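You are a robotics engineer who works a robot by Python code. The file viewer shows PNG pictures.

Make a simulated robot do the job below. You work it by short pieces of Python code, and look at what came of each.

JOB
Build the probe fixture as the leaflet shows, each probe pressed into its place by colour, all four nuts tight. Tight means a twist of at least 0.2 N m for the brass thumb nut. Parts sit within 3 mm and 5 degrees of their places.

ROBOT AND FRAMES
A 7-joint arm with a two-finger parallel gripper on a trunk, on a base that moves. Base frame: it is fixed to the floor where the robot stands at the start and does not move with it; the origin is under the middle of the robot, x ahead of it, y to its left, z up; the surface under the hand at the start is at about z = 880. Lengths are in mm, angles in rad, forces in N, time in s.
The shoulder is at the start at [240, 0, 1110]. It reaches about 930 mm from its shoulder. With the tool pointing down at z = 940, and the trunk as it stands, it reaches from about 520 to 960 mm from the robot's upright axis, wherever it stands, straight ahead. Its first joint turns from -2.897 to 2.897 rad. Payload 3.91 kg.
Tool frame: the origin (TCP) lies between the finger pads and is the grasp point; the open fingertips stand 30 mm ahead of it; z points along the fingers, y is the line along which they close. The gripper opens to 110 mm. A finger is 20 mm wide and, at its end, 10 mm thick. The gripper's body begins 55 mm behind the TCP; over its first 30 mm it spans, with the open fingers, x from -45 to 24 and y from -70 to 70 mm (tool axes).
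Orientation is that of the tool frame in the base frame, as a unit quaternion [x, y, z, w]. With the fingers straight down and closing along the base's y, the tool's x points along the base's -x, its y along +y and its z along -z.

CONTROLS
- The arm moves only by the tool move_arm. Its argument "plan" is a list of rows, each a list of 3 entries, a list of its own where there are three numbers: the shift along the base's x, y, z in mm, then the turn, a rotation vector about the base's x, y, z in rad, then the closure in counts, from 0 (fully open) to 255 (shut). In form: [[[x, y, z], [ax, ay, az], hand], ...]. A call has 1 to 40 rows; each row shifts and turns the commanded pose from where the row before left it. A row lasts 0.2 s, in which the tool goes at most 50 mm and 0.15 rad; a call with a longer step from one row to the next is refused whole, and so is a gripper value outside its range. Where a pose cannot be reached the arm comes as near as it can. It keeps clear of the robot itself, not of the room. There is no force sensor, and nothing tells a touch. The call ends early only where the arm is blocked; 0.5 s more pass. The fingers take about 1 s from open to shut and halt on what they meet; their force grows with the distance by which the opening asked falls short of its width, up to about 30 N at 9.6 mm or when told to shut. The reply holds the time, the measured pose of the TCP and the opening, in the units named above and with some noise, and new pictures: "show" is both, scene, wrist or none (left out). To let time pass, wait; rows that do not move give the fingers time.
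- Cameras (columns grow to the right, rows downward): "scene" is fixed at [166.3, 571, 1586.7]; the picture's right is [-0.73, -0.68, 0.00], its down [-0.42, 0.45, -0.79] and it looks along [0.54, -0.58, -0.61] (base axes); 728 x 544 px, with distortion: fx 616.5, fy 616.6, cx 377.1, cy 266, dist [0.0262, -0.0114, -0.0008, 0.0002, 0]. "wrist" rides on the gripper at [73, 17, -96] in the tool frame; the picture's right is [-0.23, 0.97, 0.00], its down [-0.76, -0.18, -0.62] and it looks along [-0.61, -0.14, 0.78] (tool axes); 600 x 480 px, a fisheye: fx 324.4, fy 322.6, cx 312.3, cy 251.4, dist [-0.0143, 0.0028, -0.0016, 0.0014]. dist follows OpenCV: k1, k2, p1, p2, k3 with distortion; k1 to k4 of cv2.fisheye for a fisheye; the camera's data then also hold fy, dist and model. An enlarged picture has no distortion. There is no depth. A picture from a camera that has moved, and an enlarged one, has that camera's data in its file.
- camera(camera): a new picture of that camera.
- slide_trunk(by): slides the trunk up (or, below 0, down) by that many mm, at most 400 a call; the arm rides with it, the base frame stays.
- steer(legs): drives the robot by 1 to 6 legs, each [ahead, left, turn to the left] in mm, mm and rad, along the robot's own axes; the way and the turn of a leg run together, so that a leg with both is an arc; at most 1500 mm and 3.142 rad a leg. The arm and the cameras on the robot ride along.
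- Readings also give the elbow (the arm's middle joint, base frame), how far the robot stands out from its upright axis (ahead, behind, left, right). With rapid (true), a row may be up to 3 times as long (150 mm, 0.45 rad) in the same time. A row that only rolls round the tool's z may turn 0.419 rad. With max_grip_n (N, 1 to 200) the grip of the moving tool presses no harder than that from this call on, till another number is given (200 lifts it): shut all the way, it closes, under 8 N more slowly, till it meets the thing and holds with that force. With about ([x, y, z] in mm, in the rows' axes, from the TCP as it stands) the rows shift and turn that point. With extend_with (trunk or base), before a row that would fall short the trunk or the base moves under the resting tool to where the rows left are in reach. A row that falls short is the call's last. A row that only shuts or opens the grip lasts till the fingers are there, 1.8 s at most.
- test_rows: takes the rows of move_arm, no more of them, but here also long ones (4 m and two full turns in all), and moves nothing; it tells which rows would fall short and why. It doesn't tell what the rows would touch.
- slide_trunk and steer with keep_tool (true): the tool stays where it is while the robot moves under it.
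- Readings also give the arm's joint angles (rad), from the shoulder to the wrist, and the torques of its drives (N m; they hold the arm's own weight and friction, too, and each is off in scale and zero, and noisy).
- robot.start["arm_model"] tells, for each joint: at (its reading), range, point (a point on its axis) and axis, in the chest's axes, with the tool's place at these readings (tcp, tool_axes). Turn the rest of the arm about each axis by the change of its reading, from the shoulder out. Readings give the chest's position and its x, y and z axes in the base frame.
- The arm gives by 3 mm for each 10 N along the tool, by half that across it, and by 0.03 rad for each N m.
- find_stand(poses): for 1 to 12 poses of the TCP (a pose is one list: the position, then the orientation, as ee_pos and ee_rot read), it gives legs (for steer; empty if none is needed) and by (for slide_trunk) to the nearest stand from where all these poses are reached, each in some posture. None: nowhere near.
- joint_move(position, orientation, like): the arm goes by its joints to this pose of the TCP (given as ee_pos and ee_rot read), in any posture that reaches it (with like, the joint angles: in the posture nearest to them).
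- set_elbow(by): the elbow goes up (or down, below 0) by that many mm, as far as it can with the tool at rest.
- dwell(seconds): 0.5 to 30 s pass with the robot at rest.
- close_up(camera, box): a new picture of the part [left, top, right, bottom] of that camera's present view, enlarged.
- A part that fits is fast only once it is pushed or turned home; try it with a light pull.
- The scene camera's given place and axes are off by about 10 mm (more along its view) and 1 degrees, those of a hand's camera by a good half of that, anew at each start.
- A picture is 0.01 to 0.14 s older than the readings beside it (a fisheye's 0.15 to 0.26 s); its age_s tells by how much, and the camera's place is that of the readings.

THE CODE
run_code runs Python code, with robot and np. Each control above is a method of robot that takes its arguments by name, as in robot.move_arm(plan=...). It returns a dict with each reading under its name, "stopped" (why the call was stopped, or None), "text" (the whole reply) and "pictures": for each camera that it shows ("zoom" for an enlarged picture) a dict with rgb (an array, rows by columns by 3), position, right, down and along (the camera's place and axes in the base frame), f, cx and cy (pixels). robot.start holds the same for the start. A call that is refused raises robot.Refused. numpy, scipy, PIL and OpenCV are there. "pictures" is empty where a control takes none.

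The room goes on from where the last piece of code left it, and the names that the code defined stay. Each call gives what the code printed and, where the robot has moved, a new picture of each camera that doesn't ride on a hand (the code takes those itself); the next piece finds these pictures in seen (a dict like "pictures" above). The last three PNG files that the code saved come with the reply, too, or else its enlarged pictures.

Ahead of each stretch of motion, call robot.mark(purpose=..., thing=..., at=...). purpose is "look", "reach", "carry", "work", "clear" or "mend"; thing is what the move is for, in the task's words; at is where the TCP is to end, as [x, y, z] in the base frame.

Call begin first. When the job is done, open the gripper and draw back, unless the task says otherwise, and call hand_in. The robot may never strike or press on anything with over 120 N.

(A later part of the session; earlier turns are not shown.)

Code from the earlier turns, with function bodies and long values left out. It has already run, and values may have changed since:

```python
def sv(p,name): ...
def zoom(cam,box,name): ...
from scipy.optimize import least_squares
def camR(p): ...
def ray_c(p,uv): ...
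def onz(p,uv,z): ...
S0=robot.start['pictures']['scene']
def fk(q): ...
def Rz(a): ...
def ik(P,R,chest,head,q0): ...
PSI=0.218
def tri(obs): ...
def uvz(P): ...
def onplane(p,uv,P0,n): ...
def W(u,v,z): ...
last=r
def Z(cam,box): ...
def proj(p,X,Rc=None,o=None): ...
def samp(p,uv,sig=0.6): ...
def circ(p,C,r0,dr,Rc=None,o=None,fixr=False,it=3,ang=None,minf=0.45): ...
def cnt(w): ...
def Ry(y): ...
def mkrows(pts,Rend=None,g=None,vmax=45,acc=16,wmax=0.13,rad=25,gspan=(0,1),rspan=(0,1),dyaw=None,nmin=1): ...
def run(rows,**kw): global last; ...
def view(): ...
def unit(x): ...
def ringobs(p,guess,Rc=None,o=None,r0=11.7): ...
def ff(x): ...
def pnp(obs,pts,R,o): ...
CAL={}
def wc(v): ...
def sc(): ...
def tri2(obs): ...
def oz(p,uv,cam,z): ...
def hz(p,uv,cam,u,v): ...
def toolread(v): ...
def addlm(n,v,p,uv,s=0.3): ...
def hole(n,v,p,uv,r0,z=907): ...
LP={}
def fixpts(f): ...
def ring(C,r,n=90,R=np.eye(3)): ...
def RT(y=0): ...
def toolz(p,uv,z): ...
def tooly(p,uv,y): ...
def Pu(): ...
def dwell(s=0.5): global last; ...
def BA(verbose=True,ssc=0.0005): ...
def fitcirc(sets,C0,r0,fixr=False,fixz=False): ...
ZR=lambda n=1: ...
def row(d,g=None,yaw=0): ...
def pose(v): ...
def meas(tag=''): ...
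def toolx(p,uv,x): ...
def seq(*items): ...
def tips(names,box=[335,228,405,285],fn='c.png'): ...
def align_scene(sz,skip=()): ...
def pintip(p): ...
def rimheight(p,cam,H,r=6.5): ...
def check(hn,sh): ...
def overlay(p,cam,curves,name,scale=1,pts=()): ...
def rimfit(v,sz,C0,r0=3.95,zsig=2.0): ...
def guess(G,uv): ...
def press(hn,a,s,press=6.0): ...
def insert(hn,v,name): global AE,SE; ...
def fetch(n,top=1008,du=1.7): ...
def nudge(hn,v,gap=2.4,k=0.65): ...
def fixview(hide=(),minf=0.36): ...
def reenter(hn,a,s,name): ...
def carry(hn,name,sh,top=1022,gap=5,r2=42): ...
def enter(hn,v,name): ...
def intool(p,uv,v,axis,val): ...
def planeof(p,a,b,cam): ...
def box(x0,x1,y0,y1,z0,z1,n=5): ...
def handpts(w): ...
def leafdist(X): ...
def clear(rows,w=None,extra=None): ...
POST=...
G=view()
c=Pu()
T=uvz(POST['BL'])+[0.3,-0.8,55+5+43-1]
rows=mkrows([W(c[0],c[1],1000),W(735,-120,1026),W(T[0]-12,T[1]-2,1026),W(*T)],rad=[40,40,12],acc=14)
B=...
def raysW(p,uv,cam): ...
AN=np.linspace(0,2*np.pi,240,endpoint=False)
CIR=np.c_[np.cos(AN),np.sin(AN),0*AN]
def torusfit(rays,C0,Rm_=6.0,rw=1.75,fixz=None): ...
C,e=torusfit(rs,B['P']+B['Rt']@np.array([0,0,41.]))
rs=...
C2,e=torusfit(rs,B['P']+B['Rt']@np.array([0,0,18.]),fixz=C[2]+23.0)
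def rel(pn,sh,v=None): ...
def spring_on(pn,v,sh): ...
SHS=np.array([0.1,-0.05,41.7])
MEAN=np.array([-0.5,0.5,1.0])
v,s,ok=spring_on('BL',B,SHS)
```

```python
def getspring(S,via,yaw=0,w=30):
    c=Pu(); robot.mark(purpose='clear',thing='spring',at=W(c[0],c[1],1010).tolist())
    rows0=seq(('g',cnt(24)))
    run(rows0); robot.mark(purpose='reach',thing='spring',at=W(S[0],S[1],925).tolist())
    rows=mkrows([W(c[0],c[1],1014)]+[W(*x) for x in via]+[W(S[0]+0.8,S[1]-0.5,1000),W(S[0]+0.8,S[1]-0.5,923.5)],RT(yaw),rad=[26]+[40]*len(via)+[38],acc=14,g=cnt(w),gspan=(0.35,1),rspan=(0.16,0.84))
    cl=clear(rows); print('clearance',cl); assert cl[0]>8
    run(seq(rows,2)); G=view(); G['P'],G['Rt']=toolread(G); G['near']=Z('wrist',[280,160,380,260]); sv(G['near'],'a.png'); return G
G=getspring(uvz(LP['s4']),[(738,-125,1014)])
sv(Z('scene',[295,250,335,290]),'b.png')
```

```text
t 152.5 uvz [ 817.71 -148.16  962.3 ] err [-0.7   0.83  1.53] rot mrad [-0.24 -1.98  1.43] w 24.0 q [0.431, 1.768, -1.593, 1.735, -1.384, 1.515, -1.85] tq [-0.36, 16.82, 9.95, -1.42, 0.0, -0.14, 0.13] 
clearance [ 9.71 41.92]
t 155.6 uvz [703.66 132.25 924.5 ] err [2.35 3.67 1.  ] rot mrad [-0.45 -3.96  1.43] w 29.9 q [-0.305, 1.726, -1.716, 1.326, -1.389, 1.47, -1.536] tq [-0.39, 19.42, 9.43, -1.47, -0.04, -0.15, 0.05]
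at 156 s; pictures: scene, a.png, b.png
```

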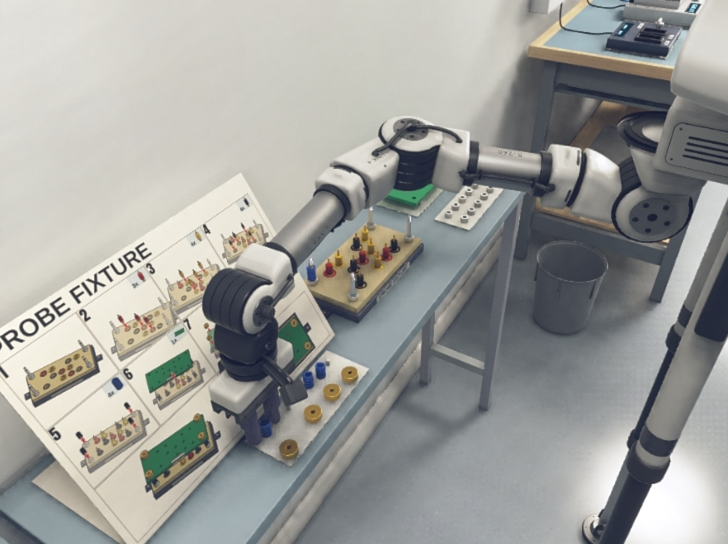

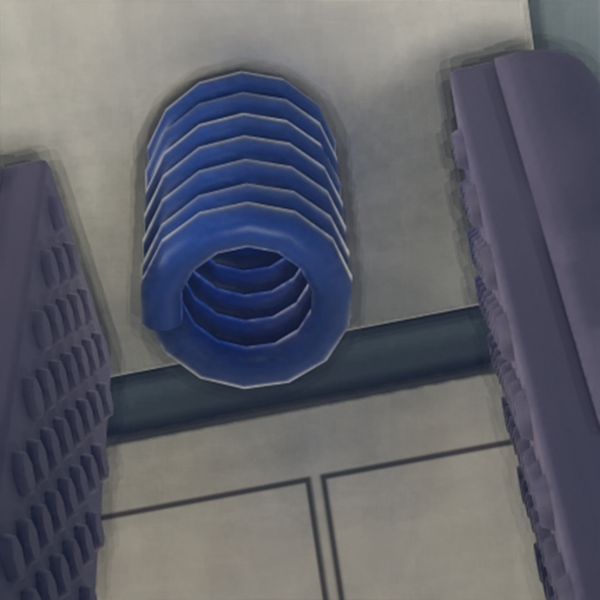

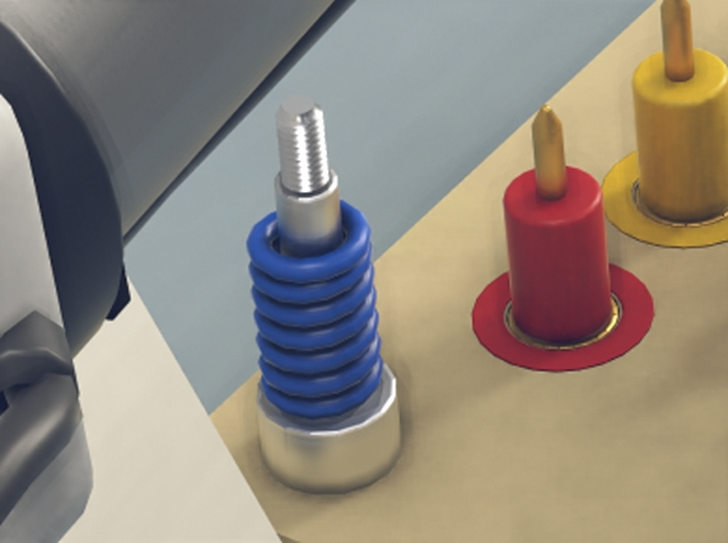

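```python
def gripspring(G,uv,k=0.75):
    t=toolz(G['near'],[uv],G['P'][2]-909.3)[0]; d=uvz(G['Rt']@np.r_[t[:2],0]); print('spring in tool',t)
    run(seq((k*d[0],k*d[1],0),('g',255),1)); G=view(); G['P'],G['Rt']=toolread(G); G['near']=Z('wrist',[280,160,380,260]); sv(G['near'],'b.png'); return G
def carryspring(pn,via,yaw=0):
    c=Pu(); T=uvz(POST[pn])+[0,0,55.5+5+41]-MEAN
    rows=mkrows([W(c[0],c[1],1000)]+[W(*x) for x in via]+[W(*T)],RT(yaw),rad=[40]*len(via)+[14],acc=14,rspan=(0.2,0.9)); cl=clear(rows); print('clearance',cl); assert cl[0]>8
    robot.mark(purpose='carry',thing='spring',at=W(T[0],T[1],962).tolist())
    run(seq(rows,3))
    B=fixview(); print(len(B['obs']),pose(B),uvz(B['P']),uvz(B['P'])-Pu()); B['near']=Z('wrist',[280,160,380,260]); sv(B['near'],'a.png')
    a=proj(S0,POST[pn]+[0,0,58],*sc())[0]; B['sz']=Z('scene',[a[0]-10,a[1]-8,a[0]+10,a[1]+8]); sv(B['sz'],'c.png'); B['sz']['cx']+=1.35; B['sz']['cy']+=0.9
    return B
G=gripspring(G,(247,294)); assert 12<last['gripper_width']<17
B=carryspring('FL',[(728,-110,1026),(733.5,-146,1024)])
```

```text
spring in tool [ 3.21 -1.58 15.2 ]
t 156.7 uvz [699.47 129.08 926.  ] err [0.57 1.69 2.5 ] rot mrad [-0.45 -3.96  3.42] w 15.2 q [-0.298, 1.73, -1.712, 1.346, -1.389, 1.468, -1.524] tq [-0.88, 19.4, 9.29, -1.78, -0.04, -0.07, 0.03] 
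clearance [ 21.23 126.56]
t 159.6 uvz [ 730.25 -147.63 1012.1 ] err [-3.51  0.88  2.03] rot mrad [-0.45 -3.96  1.43] w 15.2 q [0.503, 1.859, -1.47, 1.988, -1.272, 1.541, -1.653] tq [-0.58, 14.26, 8.87, -2.37, -0.01, -0.07, 0.04] 
6 0.01235622227092102 [ 731.33 -147.92 1011.85] [-2.44  0.59  1.78]
at 160 s; pictures: scene, b.png, a.png, c.png
```

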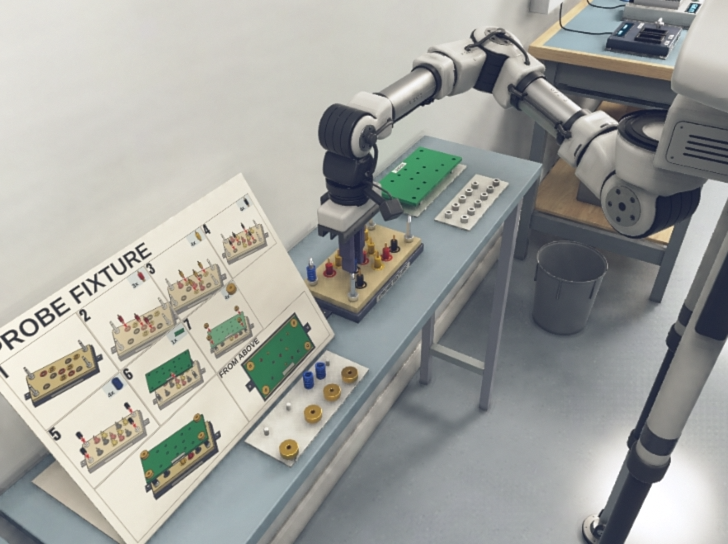

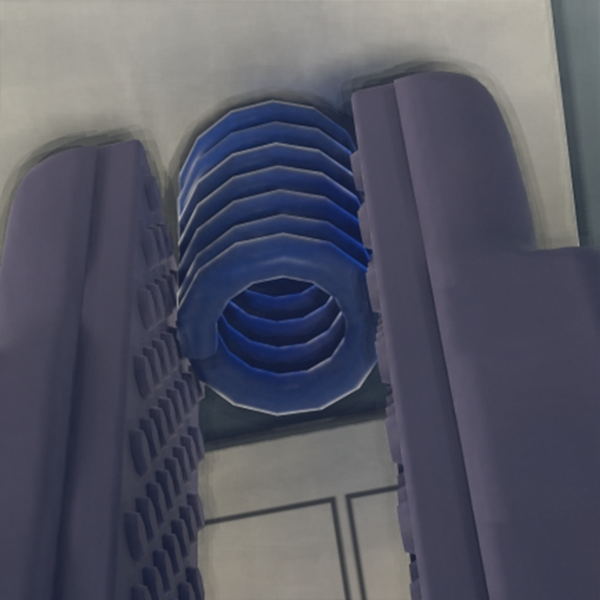

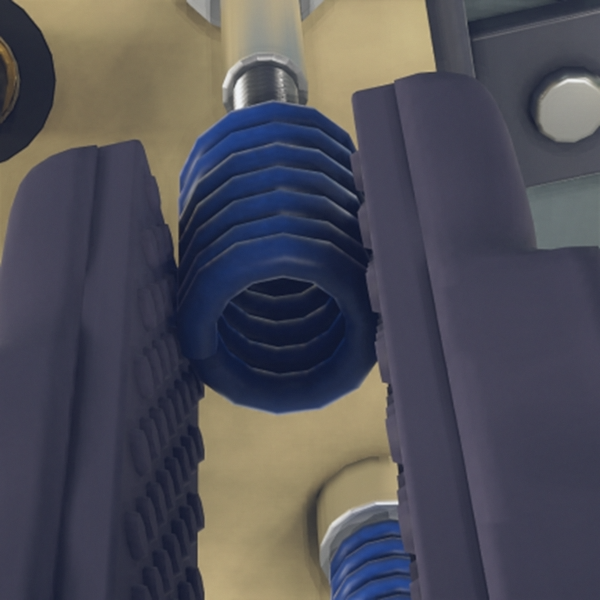

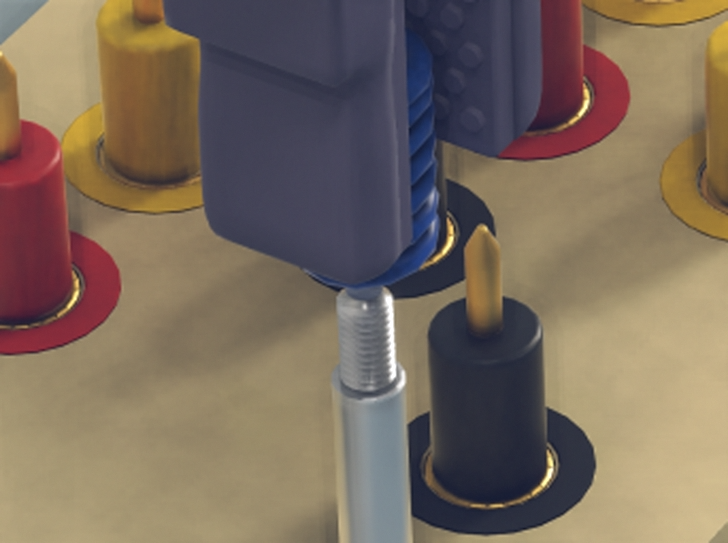

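```python
rs=raysW(B['near'],[(181,175),(197,138),(232,110),(276,102),(318,110),(348,140)],wc(B))+raysW(B['sz'],[(306,270),(325,284),(405,278),(432,255),(439,228)],sc())
C,e=torusfit(rs,B['P']+B['Rt']@np.array([-1,0,39.])); sh=B['Rt'].T@(C-B['P'])+[0,0,2.5]; print(sh,e)
assert abs(sh[2]-41.5)<2 and abs(sh[1])<0.5
v,s,ok=spring_on('FL',B,sh); print(ok)
sv(Z('wrist',[280,140,380,260]),'a.png')
```

```text
[-1.5  -0.11 41.97] [-0.1  -0.08 -0.06 -0.13  0.09 -0.13 -0.06  0.22 -0.03  0.06  0.26 -0.  ]
  rings 6 part-post [-0.31  0.09 60.31] diff [-2.44  0.59  1.78]
t 160.7 uvz [ 733.12 -148.57  999.  ] err [-0.28 -0.    1.24] rot mrad [-0.45 -3.96  3.42] w 15.2 q [0.503, 1.841, -1.496, 1.997, -1.299, 1.524, -1.651] tq [-0.52, 14.13, 9.44, -2.25, -0.08, -0.11, 0.07] 
  rings 7 part-post [ 0.92 -0.87 46.98] diff [-0.82 -0.26  0.76]
t 161.8 uvz [ 730.75 -147.23  995.  ] err [-1.73  0.47  5.74] rot mrad [ 3.31 -6.39 -0.55] w 15.2 q [0.497, 1.838, -1.503, 2.0, -1.307, 1.518, -1.644] tq [-0.7, 12.01, 5.14, -1.18, 0.0, -0.25, 0.02] 
  rings 8 part-post [ 0.06  0.81 42.76] diff [-1.    0.52  5.03]
HELD UP AT THE SHOULDER
False
at 162 s; pictures: scene, a.png
```

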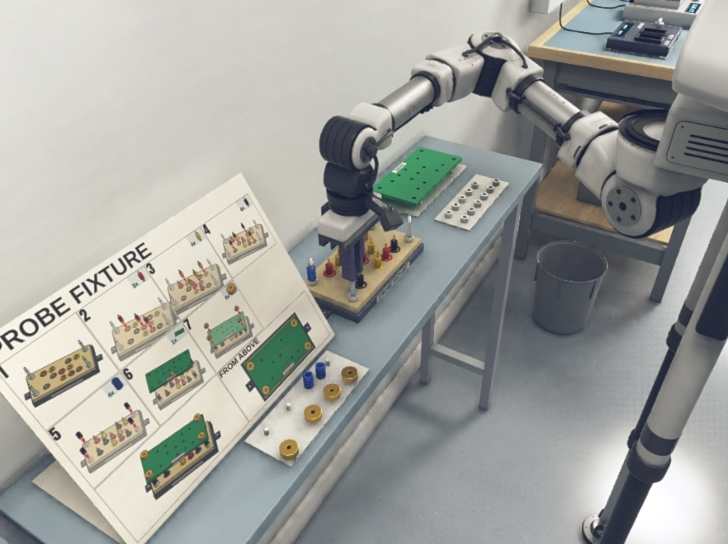

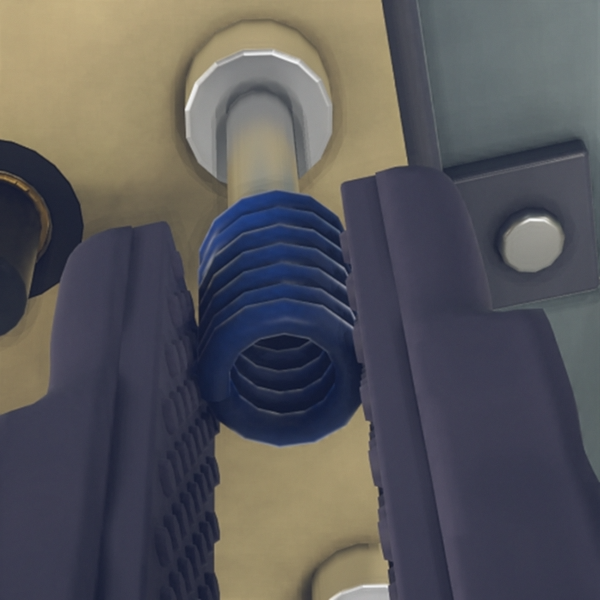

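```python
robot.mark(purpose='mend',thing='spring, centre on its post',at=(v['P']+W(0,-0.8,-5)).tolist())
run(seq((0,-0.3,3.2),(-0.05,-0.5,0.3),(0,0,-2.5),(0,0,-2.5),2)); v,s2=rel('FL',sh)
if s2[2]<40.5:
    robot.mark(purpose='carry',thing='spring',at=(v['P']+W(0,0,10.5-s2[2])).tolist())
    c=Pu(); run(seq(mkrows([W(c[0]-s2[0]*0.5,c[1]-s2[1]*0.5,c[2]-(s2[2]-10.6))],acc=6),2)); v,s3=rel('FL',sh)
sv(Z('wrist',[280,140,380,260]),'a.png')
```

```text
t 163.1 uvz [ 730.66 -147.21  995.  ] err [-1.78  1.29  7.24] rot mrad [ 3.09 -8.37 -0.55] w 15.2 q [0.497, 1.838, -1.504, 2.0, -1.309, 1.518, -1.644] tq [-0.59, 11.61, 5.21, -1.26, 0.05, -0.35, 0.05] 
  rings 7 part-post [ 0.01  0.75 42.8 ] diff [-1.05  1.27  6.57]
at 163 s; pictures: scene, a.png
```

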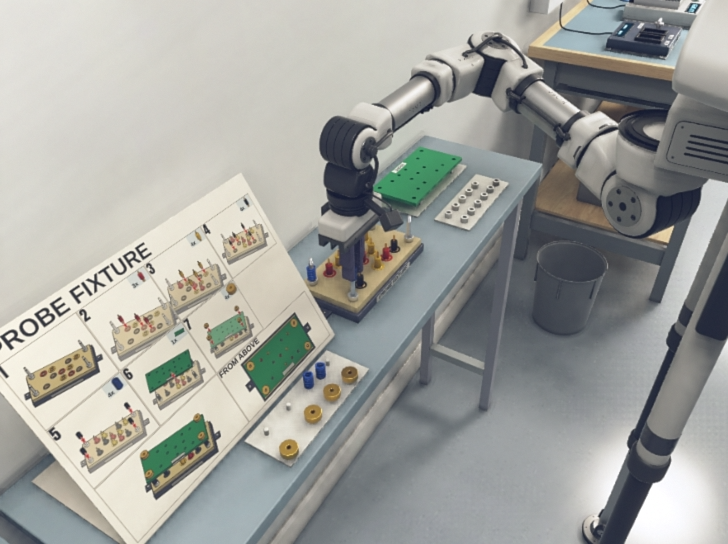

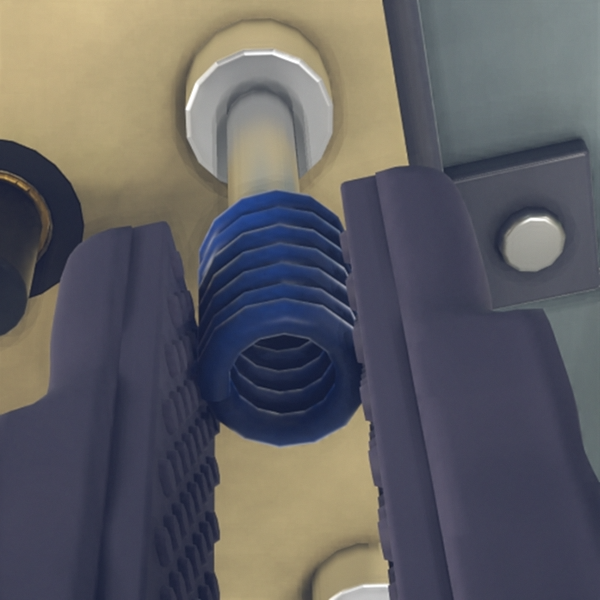

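```python
run(seq((0,0,4),(0,0,3),2)); v,s=rel('FL',sh)
a=proj(S0,POST['FL']+[0,0,48],*sc())[0]; z=Z('scene',[a[0]-10,a[1]-8,a[0]+10,a[1]+8]); z['cx']+=1.35; z['cy']+=0.9
C=v['P']+v['Rt']@(sh-[0,0,2.5]); overlay(z,sc(),[(ring(C,7.8,150),'cyan'),(ring(POST['FL']+[0,0,30],4,100),'red')],'b.png')
```

```text
t 164.0 uvz [ 732.52 -148.03  995.2 ] err [0.09 0.47 0.44] rot mrad [ 1.75 -2.19 -0.55] w 15.2 q [0.499, 1.84, -1.501, 1.995, -1.304, 1.522, -1.649] tq [-0.65, 14.76, 9.39, -2.0, -0.09, -0.04, 0.05] 
  rings 7 part-post [ 1.39  0.18 43.44] diff [0.55 0.72 0.22]
at 164 s; pictures: scene, b.png
```

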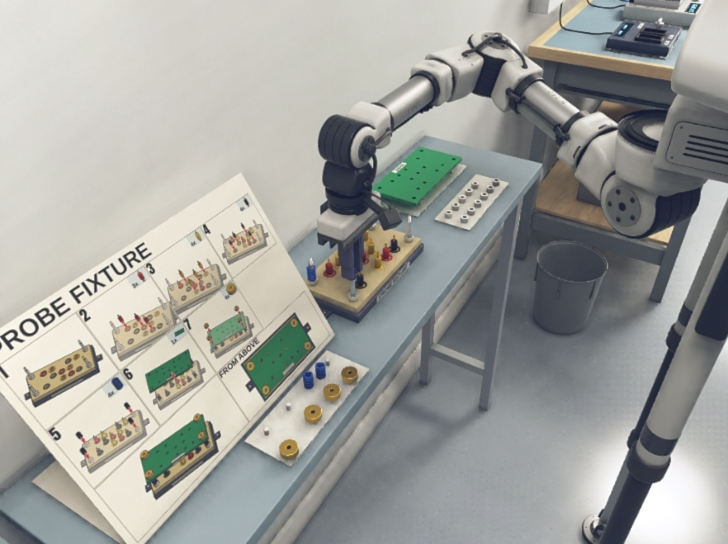

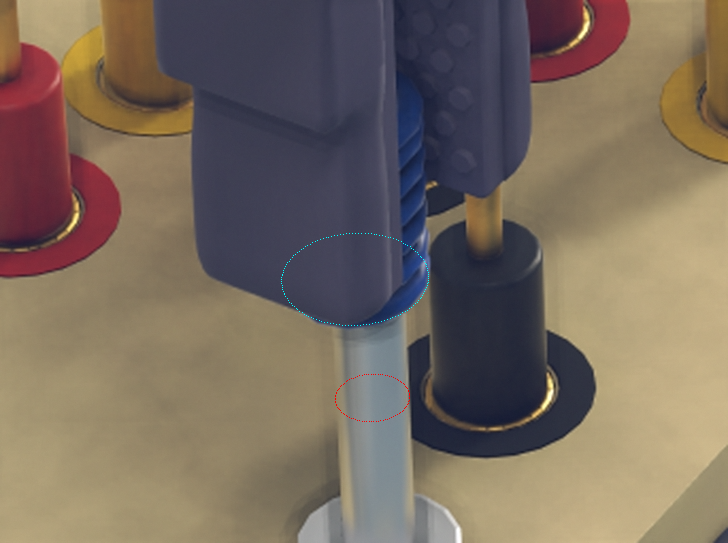

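```python
run(seq((-0.7,-0.1,-0.4),(-0.5,-0.1,-0.8),(-0.1,0,-1.0),2)); v,s=rel('FL',sh)
sv(Z('wrist',[280,140,380,260]),'a.png')
```

```text
t 165.1 uvz [ 731.77 -147.25  994.4 ] err [0.64 1.45 1.84] rot mrad [ 1.54 -4.18  1.43] w 15.2 q [0.501, 1.84, -1.501, 2.004, -1.306, 1.518, -1.642] tq [-1.18, 13.68, 8.38, -2.03, 0.14, -0.28, 0.06] 
  rings 7 part-post [-0.64 -0.41 42.72] diff [-0.25  0.35  1.69]
at 165 s; pictures: scene, a.png
```

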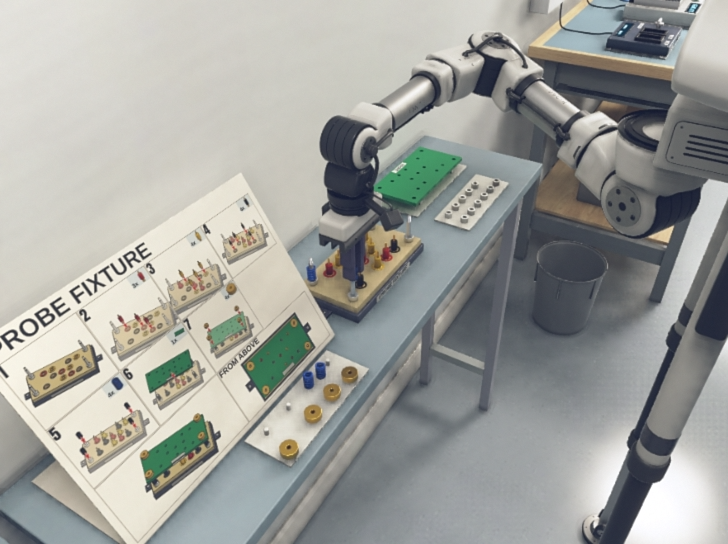

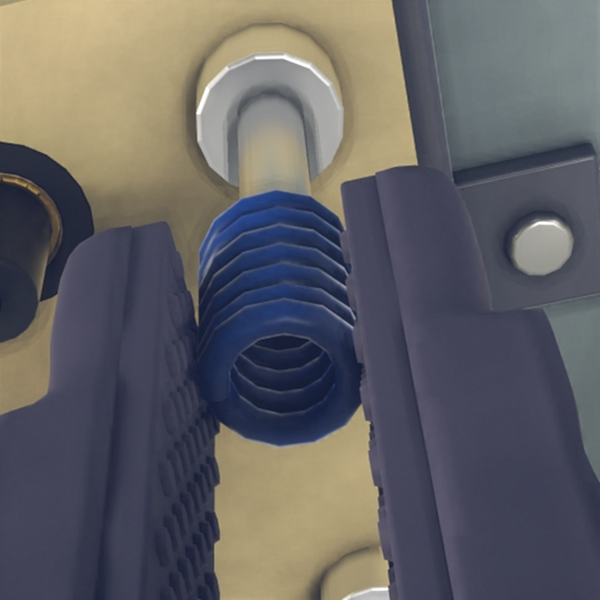

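```python
run(seq((0.45,0.3,0),(0.4,0.25,0),2)); v,s=rel('FL',sh)
sv(Z('wrist',[280,140,380,260]),'a.png')
```

```text
t 166.0 uvz [ 732.44 -146.99  993.7 ] err [0.46 1.16 1.14] rot mrad [ 1.53 -4.18  3.42] w 15.2 q [0.497, 1.836, -1.506, 1.998, -1.307, 1.518, -1.646] tq [-0.64, 15.02, 9.66, -2.31, -0.07, -0.18, 0.06] 
  rings 7 part-post [ 0.22  0.62 41.42] diff [-0.14  0.74  0.4 ]
at 166 s; pictures: scene, a.png
```

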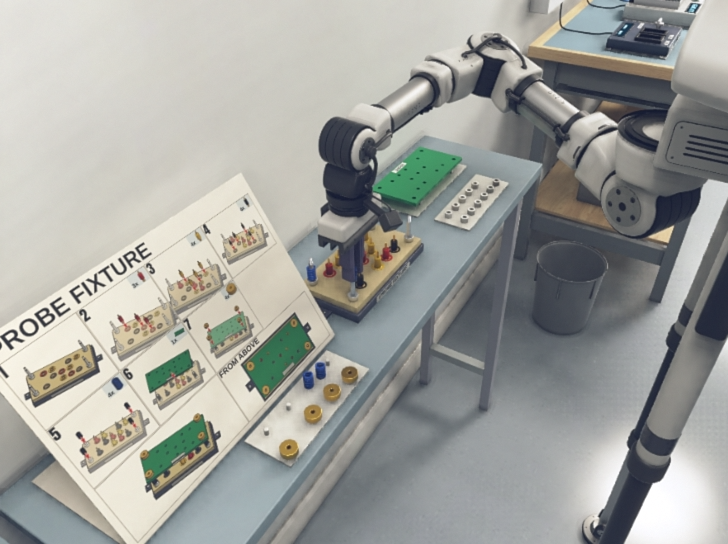

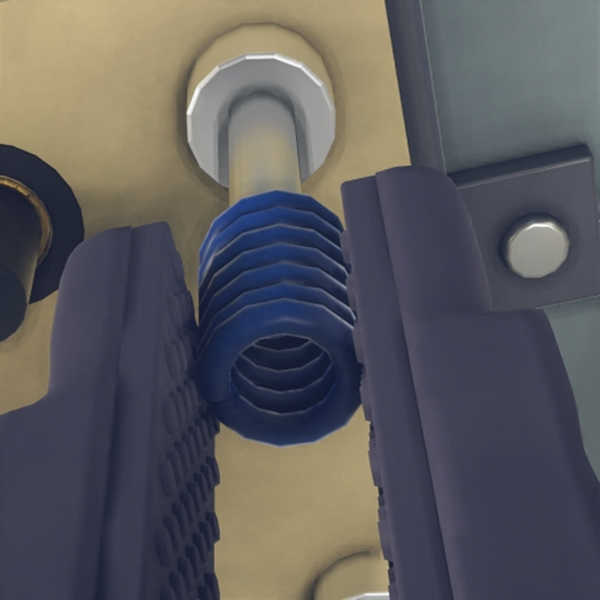

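```python
robot.mark(purpose='carry',thing='spring',at=(v['P']+W(0,0,9.5-s[2])).tolist())
c=Pu(); run(seq(mkrows([W(c[0]-0.1,c[1]-0.3,c[2]-(s[2]-9.6))],acc=6),2)); v,s3=rel('FL',sh)
sv(Z('wrist',[280,140,380,260]),'b.png')
if s3[2]<11.5:
    G=getspring(uvz(LP['s1']),[],yaw=-np.pi/2,w=27.5); sv(G['full'],'c.png')
```

```text
t 167.5 uvz [ 732.   -148.53  962.4 ] err [ 0.12 -0.08  1.66] rot mrad [ 1.54 -4.18  1.43] w 15.2 q [0.496, 1.801, -1.562, 2.019, -1.365, 1.477, -1.632] tq [-0.91, 13.9, 9.17, -1.54, -0.1, -0.16, 0.14] 
  rings 6 part-post [-0.38  0.14 10.63] diff [-0.68  0.62  1.43]
t 168.5 uvz [ 732.   -148.53  962.3 ] err [ 0.12 -0.08  1.56] rot mrad [ 1.54 -4.18  1.43] w 24.1 q [0.494, 1.801, -1.562, 2.019, -1.365, 1.477, -1.63] tq [-0.53, 14.5, 8.95, -1.81, 0.01, -0.06, 0.09] 
clearance [  8.88 128.45]
t 173.2 uvz [695.81   2.98 923.1 ] err [-1.03 -0.05 -0.4 ] rot mrad [-3.32  3.23  3.56] w 28.1 q [0.051, 1.81, -1.723, 1.775, -1.361, 1.382, 0.108] tq [-0.18, 16.36, 9.75, -1.91, -0.09, -0.1, 0.07]
at 173 s; pictures: scene, b.png, a.png, c.png
```

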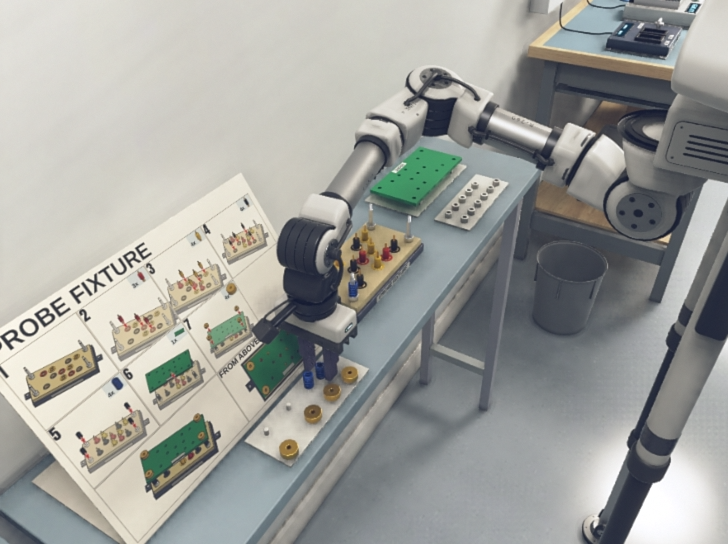

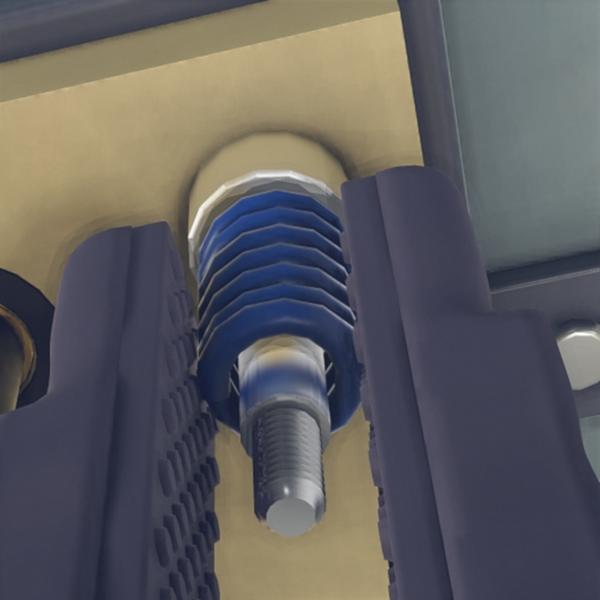

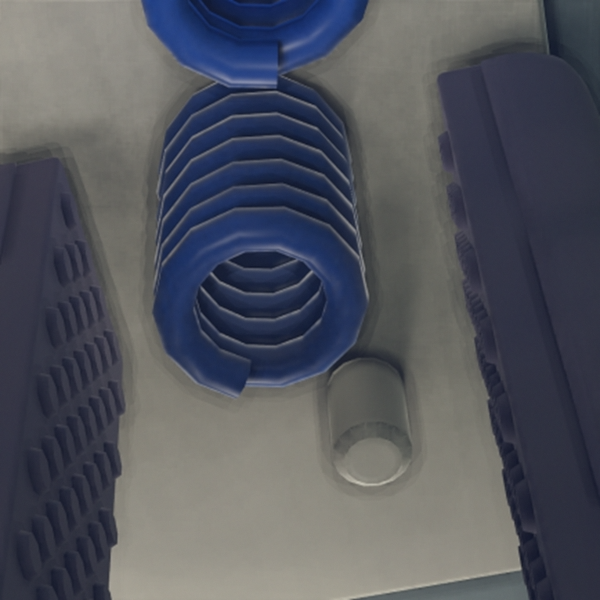

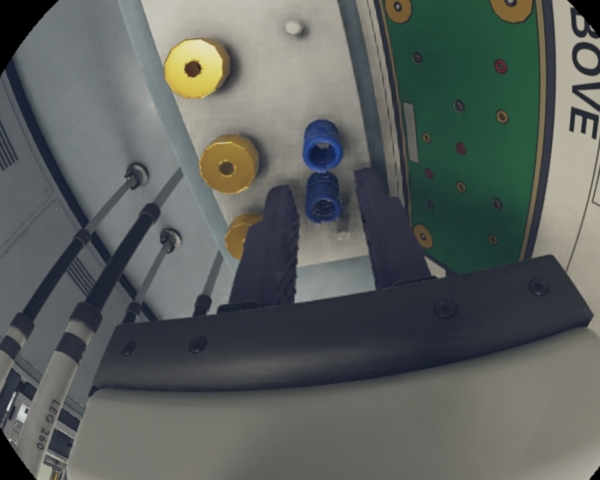

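```python
G=gripspring(G,(261,297),k=0.6); assert 12<last['gripper_width']<17
B=carryspring('BR',[(722,-130,1030),(815,-338,1026)],yaw=-np.pi/2)
sv(B['full'],'b.png')
```

```text
spring in tool [ 3.56 -0.5  13.8 ]
t 174.3 uvz [697.58   4.95 923.4 ] err [ 1.05 -0.22 -0.1 ] rot mrad [-3.32  3.23  3.56] w 14.1 q [0.045, 1.81, -1.723, 1.77, -1.361, 1.384, 0.108] tq [-0.49, 16.42, 9.54, -1.52, 0.01, -0.13, 0.09] 
clearance [15.57 42.71]
t 177.6 uvz [ 817.38 -344.33 1012.8 ] err [0.13 0.4  2.73] rot mrad [-3.32  3.23  3.56] w 14.1 q [0.909, 1.792, -1.45, 1.883, -1.325, 1.62, -0.585] tq [-1.05, 15.63, 9.39, -1.83, -0.07, -0.09, 0.12] 
6 0.0072125601254969356 [ 816.72 -344.18 1012.59] [-0.53  0.55  2.52]
at 178 s; pictures: scene, a.png, c.png, b.png
```

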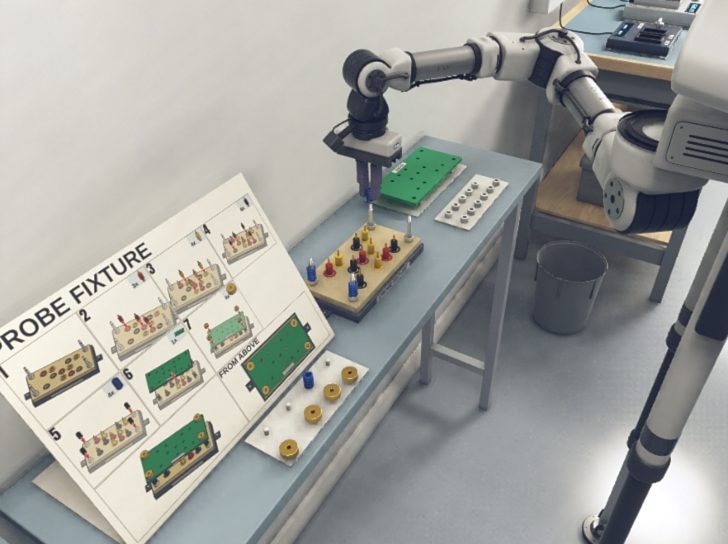

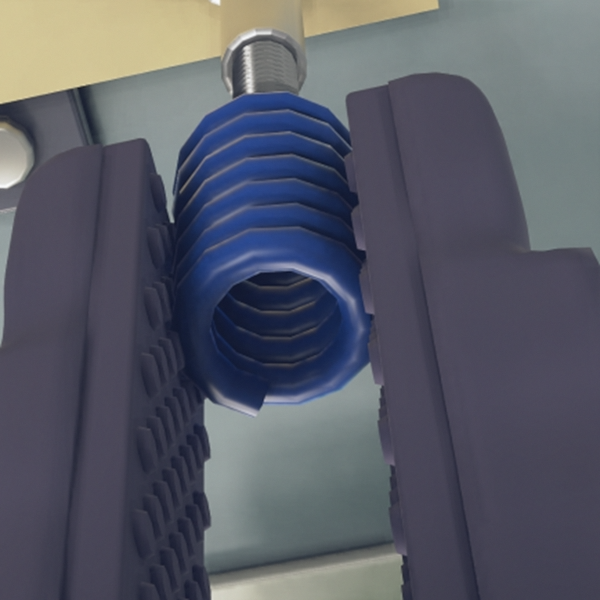

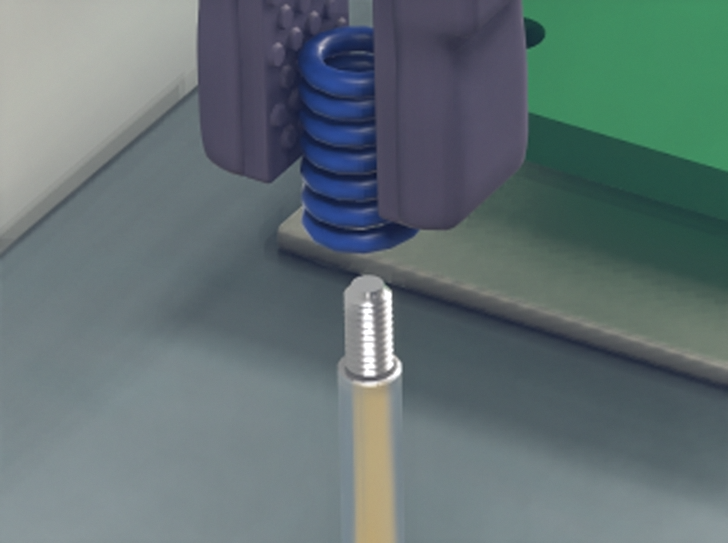

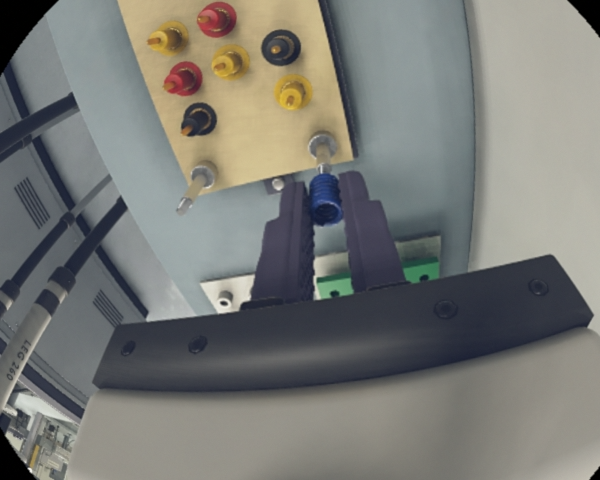

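```python
rs=raysW(B['near'],[(178,158),(196,125),(232,99),(270,92),(315,102),(345,130)],wc(B))+raysW(B['sz'],[(302,215),(311,236),(330,248),(360,252),(395,246),(418,232)],sc())
C,e=torusfit(rs,B['P']+B['Rt']@np.array([0,0,39.])); sh=B['Rt'].T@(C-B['P']); print(sh,e,uvz(C-POST['BR']))
def side(p,uv,X):
    d=ray_c(p,uv)@sc()[0].T; n=unit(np.cross(d,[0,0,1])); return n@(X-sc()[1])
print('spring left edge',side(B['sz'],[(301,72),(303,135),(301,200)],C),'post edges',side(B['sz'],[(339,420),(403,420)],POST['BR']))
overlay(B['near'],wc(B),[(ring(POST['BR']+[0,0,44],4,120),'red'),(ring(C,7.8,150),'cyan'),(ring(C+[0,0,22],7.8,150),'cyan')],'a.png')
```

```text
[ 0.54  0.01 36.69] [-0.06 -0.02  0.03  0.01  0.06 -0.12 -0.16  0.06  0.15 -0.02 -0.11 -0.08  0.  ] [-0.07  0.43 66.32]
spring left edge [7.24 7.2  7.65] post edges [ 3.84 -4.11]
at 178 s; pictures: a.png
```

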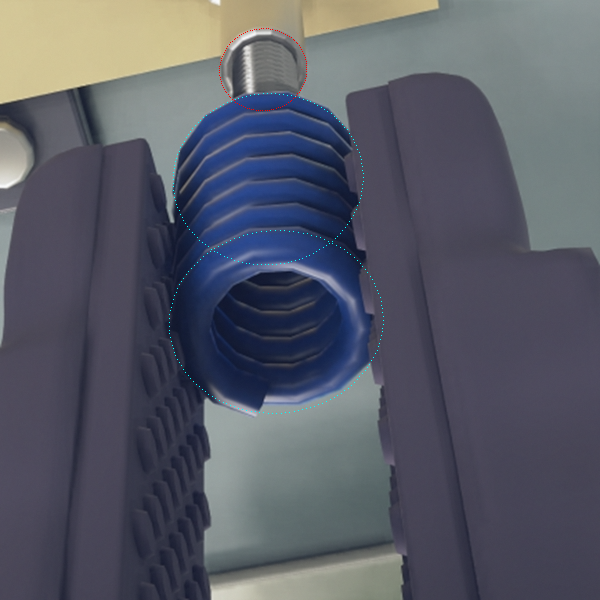

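```python
def spring_on(pn,v,sh):
    v,s=rel(pn,sh,v); d=-s[:2]+0.5*(uvz(v['P'])-Pu()-MEAN)[:2]
    robot.mark(purpose='carry',thing='spring',at=(v['P']+W(-s[0],-s[1],10.5-s[2])).tolist())
    h=s[2]-47.5
    run(seq((d[0],d[1],-min(2,h/4)),(0,0,-(h-min(2,h/4))*0.55),(0,0,-(h-min(2,h/4))*0.45),2)); v,s=rel(pn,sh)
    if s[2]>52: print('NOT ON STUD'); return v,s,False
    h=s[2]-41.8; run(seq((-0.7*s[0],-0.7*s[1],-0.3*h),(0,0,-0.4*h),(0,0,-0.3*h),2)); v,s=rel(pn,sh)
    for i in range(2):
        if s[2]<43.2: break
        print('  on the shoulder, sliding'); run(seq((-0.7*s[0],-0.7*s[1],0),(-0.6*s[0],-0.6*s[1],0),2)); v,s=rel(pn,sh)
    if s[2]>=43.2: return v,s,False
    c=Pu(); run(seq(mkrows([W(c[0]-s[0]*0.5,c[1]-s[1]*0.5,c[2]-(s[2]-10.6))],acc=6),2)); v,s=rel(pn,sh)
    return v,s,s[2]<13
sh=np.array([0.54,0,38.2]); MEAN=np.array([-0.4,0.6,1.2])
v,s,ok=spring_on('BR',B,sh); print(ok)
sv(Z('wrist',[280,140,380,260]),'b.png')
```

```text
rings 6 part-post [-0.08  0.42 64.81] diff [-0.53  0.55  2.52]
t 178.7 uvz [ 816.37 -344.72  993.1 ] err [-0.9   0.45  0.34] rot mrad [-3.32  3.23  3.56] w 14.1 q [0.913, 1.768, -1.484, 1.901, -1.356, 1.593, -0.579] tq [-0.29, 15.21, 9.93, -1.86, -0.06, -0.13, 0.02] 
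  rings 6 part-post [-1.22  0.15 46.18] diff [-1.7   0.75  1.19]
t 179.8 uvz [ 819.51 -343.47  988.1 ] err [ 1.39  1.8  -0.28] rot mrad [-3.32  3.23  3.56] w 14.1 q [0.911, 1.765, -1.491, 1.901, -1.363, 1.588, -0.579] tq [-0.25, 14.96, 9.44, -1.54, -0.09, -0.11, 0.04] 
  rings 6 part-post [ 0.26 -0.24 41.08] diff [-0.98  0.36  0.47]
t 181.3 uvz [ 818.19 -343.89  958.  ] err [0.2  1.26 0.1 ] rot mrad [-3.62  0.42  3.56] w 14.1 q [0.908, 1.73, -1.543, 1.915, -1.415, 1.548, -0.571] tq [-1.01, 14.83, 9.11, -1.4, 0.02, -0.27, 0.01] 
  rings 6 part-post [ 0.63  0.41 10.67] diff [-0.47  0.96  0.54]
True
at 181 s; pictures: scene, b.png
```

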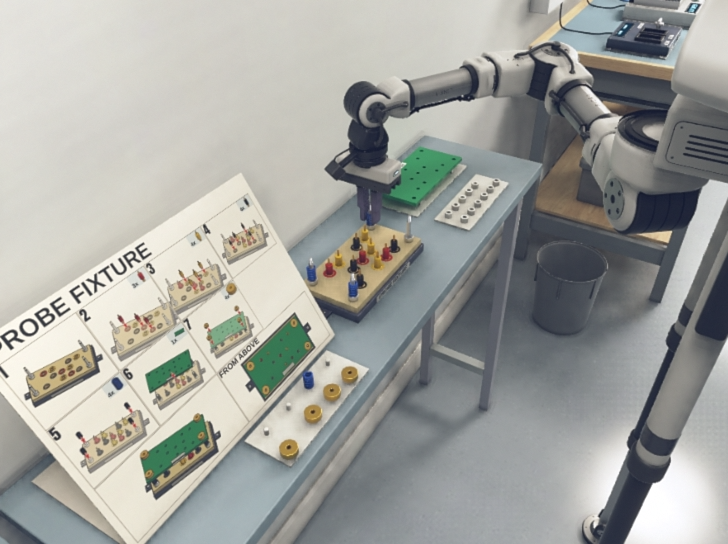

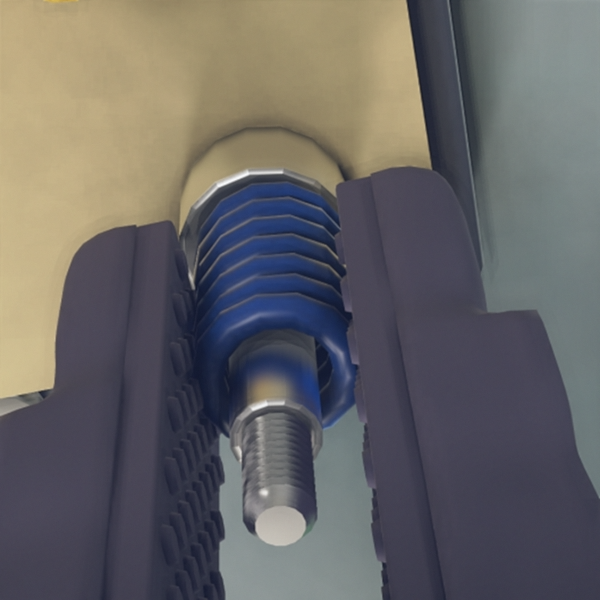

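```python
def getspring(S,via,yaw=0,w=30,z=923.5):
    c=Pu(); robot.mark(purpose='clear',thing='spring',at=W(c[0],c[1],1010).tolist())
    run(seq(('g',cnt(w)))); robot.mark(purpose='reach',thing='spring',at=W(S[0],S[1],z+1).tolist())
    rows=mkrows([W(c[0],c[1],1014)]+[W(*x) for x in via]+[W(S[0]+0.8,S[1]-0.5,1004),W(S[0]+0.8,S[1]-0.5,z)],RT(yaw),rad=[26]+[40]*len(via)+[38],acc=14)
    cl=clear(rows); print('clearance',cl); assert cl[0]>8
    run(seq(rows,2)); G=view(); G['P'],G['Rt']=toolread(G); G['near']=Z('wrist',[280,160,380,260]); sv(G['near'],'a.png'); return G
G=getspring(uvz(LP['s2']),[(725,-150,1016)],yaw=-np.pi/2,w=25,z=928.3)
SP2=Z('scene',[355,135,475,225]); sv(SP2,'b.png')
```

```text
t 182.1 uvz [ 817.96 -343.54  958.1 ] err [-0.03  1.62  0.2 ] rot mrad [-3.32  3.23  3.56] w 25.0 q [0.908, 1.728, -1.545, 1.916, -1.415, 1.546, -0.571] tq [-0.65, 15.08, 9.86, -1.34, 0.01, -0.12, 0.09] 
clearance [ 8.86 41.97]
t 185.6 uvz [700.95  28.47 928.1 ] err [ 0.02  0.03 -0.2 ] rot mrad [-3.62  0.42  3.56] w 25.0 q [-0.016, 1.773, -1.695, 1.691, -1.381, 1.431, 0.101] tq [-0.68, 16.03, 8.91, -1.22, -0.12, -0.19, 0.1]
at 186 s; pictures: scene, a.png, b.png
```

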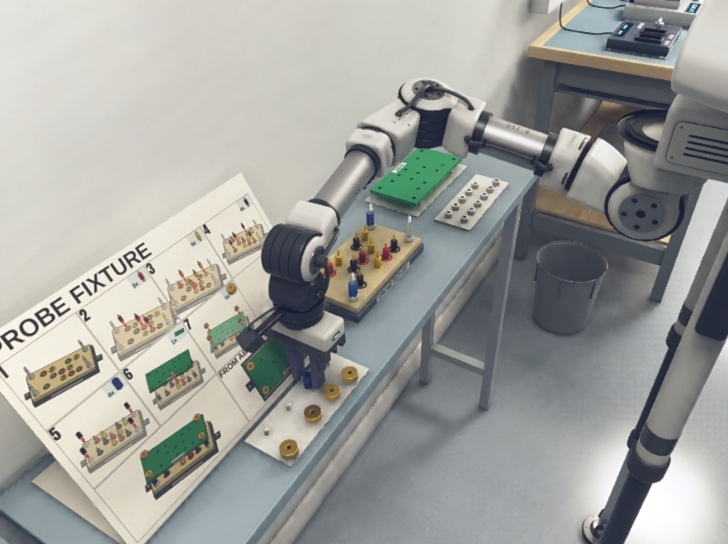

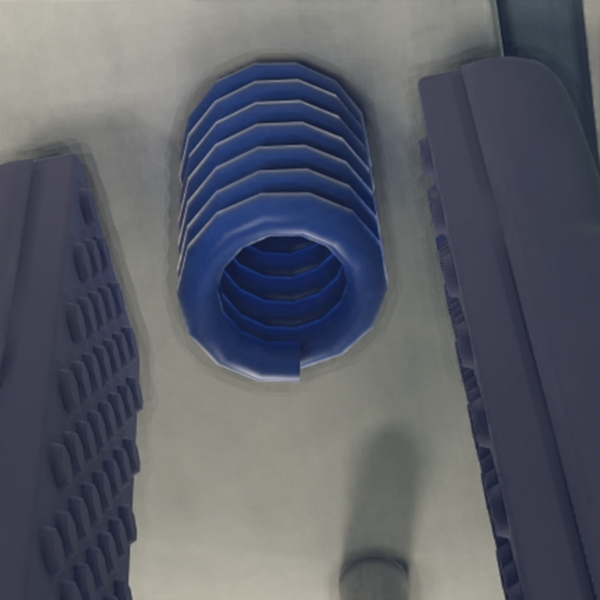

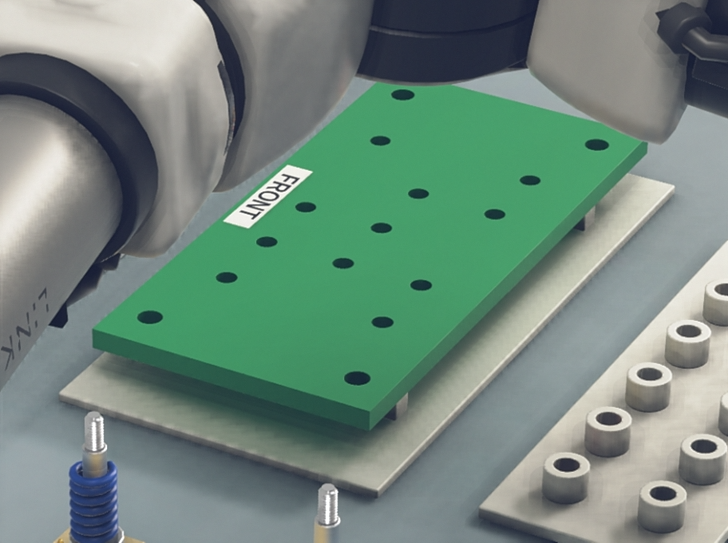

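```python
run(seq(('g',255),1)); assert 12<last['gripper_width']<17
def carryspring(pn,via,yaw=0,zb=41):
    c=Pu(); T=uvz(POST[pn])+[0,0,55.5+5+zb]-MEAN
    rows=mkrows([W(c[0],c[1],1000)]+[W(*x) for x in via]+[W(*T)],RT(yaw),rad=[40]*len(via)+[14],acc=14,rspan=(0.2,0.9)); cl=clear(rows); print('clearance',cl); assert cl[0]>8
    robot.mark(purpose='carry',thing='spring',at=W(T[0],T[1],920+zb).tolist())
    run(seq(rows,3))
    B=fixview(); print(len(B['obs']),pose(B),uvz(B['P']),uvz(B['P'])-Pu()); B['near']=Z('wrist',[280,160,380,260]); sv(B['near'],'a.png')
    a=proj(S0,POST[pn]+[0,0,58],*sc())[0]; B['sz']=Z('scene',[a[0]-10,a[1]-8,a[0]+10,a[1]+8]); sv(B['sz'],'c.png'); B['sz']['cx']+=1.9; B['sz']['cy']+=0.9
    return B
B=carryspring('FR',[(712,-90,1030),(733,-338,1028)],yaw=-np.pi/2,zb=44)
```

```text
t 186.6 uvz [700.95  28.47 927.7 ] err [ 0.02  0.03 -0.6 ] rot mrad [-3.62  0.42  3.56] w 15.0 q [-0.016, 1.773, -1.695, 1.691, -1.382, 1.431, 0.101] tq [-0.65, 17.1, 10.09, -1.49, 0.02, -0.11, 0.01] 
clearance [ 14.15 126.81]
t 189.9 uvz [ 732.78 -341.98 1013.  ] err [-0.37  2.63  0.13] rot mrad [-3.62  0.42  3.56] w 15.0 q [1.045, 1.782, -1.374, 2.169, -1.286, 1.616, -0.426] tq [-0.98, 13.34, 8.69, -2.39, -0.04, -0.18, 0.04] 
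5 0.0033311393117178467 [ 732.38 -343.28 1012.13] [-0.77  1.33 -0.75]
at 190 s; pictures: scene, a.png, c.png
```

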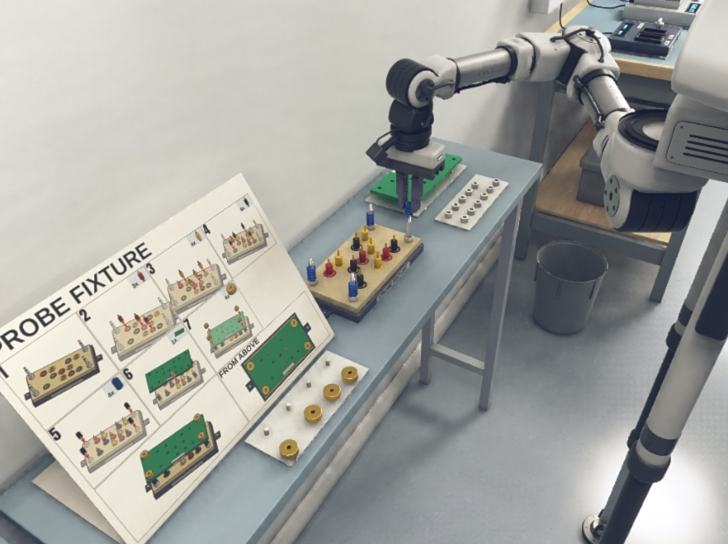

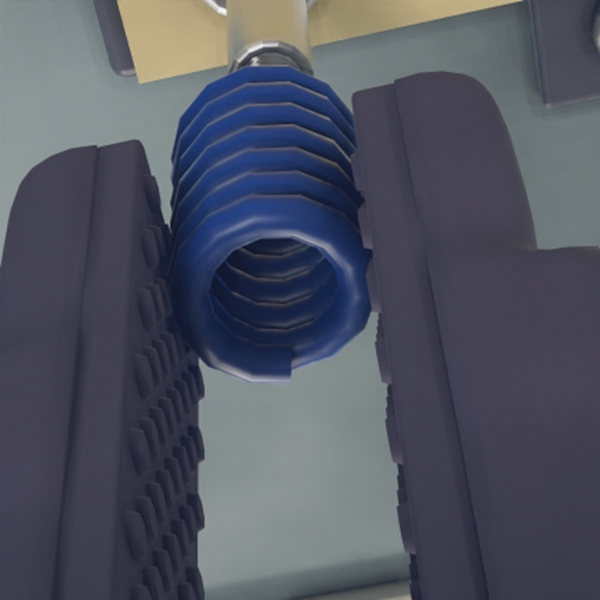

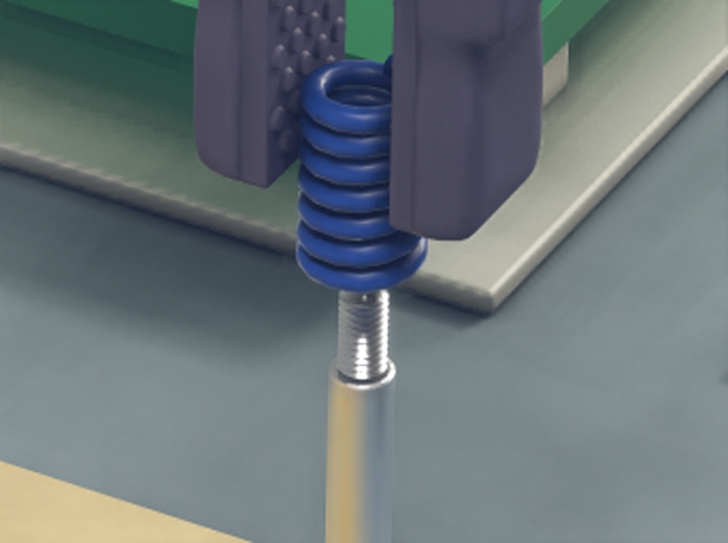

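```python
rs=raysW(B['near'],[(174,140),(192,102),(222,75),(265,66),(305,72),(340,98)],wc(B))+raysW(B['sz'],[(296,254),(306,275),(330,288),(362,292),(398,286),(420,270),(427,250)],sc())
C,e=torusfit(rs,B['P']+B['Rt']@np.array([0,0,42.])); sh=B['Rt'].T@(C-B['P'])+[0,0,1.5]; print(sh,e,uvz(C-POST['FR']))
print('post edges',side(B['sz'],[(328,450),(394,450)],POST['FR']))
assert abs(sh[2]-44)<2.5 and abs(sh[1])<0.5
v,s,ok=spring_on('FR',B,sh); print(ok)
sv(Z('wrist',[280,140,380,260]),'b.png')
```

```text
[ 0.96  0.03 42.43] [ 0.05 -0.06  0.07 -0.09  0.02  0.01  0.01  0.14  0.03 -0.1  -0.02  0.01  0.08  0.  ] [-0.4   1.69 61.63]
post edges [ 3.85 -4.12]
  rings 5 part-post [-0.41  1.69 60.13] diff [-0.77  1.33 -0.75]
t 191.1 uvz [ 733.13 -345.95  999.8 ] err [-0.24 -0.02 -0.45] rot mrad [-3.62  0.42  3.56] w 15.0 q [1.052, 1.766, -1.4, 2.178, -1.314, 1.6, -0.431] tq [-1.29, 13.61, 9.24, -1.78, 0.06, 0.0, 0.1] 
  rings 4 part-post [-0.43 -0.23 48.5 ] diff [-1.23  1.    0.26]
t 192.2 uvz [ 733.23 -346.89  996.9 ] err [-0.44 -1.12  3.35] rot mrad [-3.62  0.42  3.56] w 15.0 q [1.052, 1.763, -1.407, 2.183, -1.323, 1.595, -0.428] tq [-0.87, 12.9, 7.86, -1.98, 0.07, -0.09, 0.01] 
  rings 4 part-post [-0.55 -0.82 44.32] diff [-1.57  0.22  2.78]
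  on the shoulder, sliding
t 193.2 uvz [ 734.74 -345.18  993.8 ] err [ 0.35 -0.48  0.25] rot mrad [-3.62  0.42  3.56] w 15.0 q [1.047, 1.761, -1.414, 2.182, -1.326, 1.593, -0.426] tq [-0.75, 13.01, 8.68, -2.33, -0.05, -0.18, 0.05] 
  rings 4 part-post [ 0.    0.46 42.21] diff [-1.55  0.44  0.67]
t 194.7 uvz [ 734.13 -344.22  962.9 ] err [-0.25  0.71  0.97] rot mrad [-3.62  0.42  3.56] w 15.0 q [1.045, 1.728, -1.485, 2.201, -1.396, 1.553, -0.417] tq [-0.31, 13.17, 8.71, -1.35, -0.11, -0.16, 0.02] 
  rings 5 part-post [ 0.27  0.54 10.38] diff [-1.45  0.73  0.45]
True
at 195 s; pictures: scene, b.png
```

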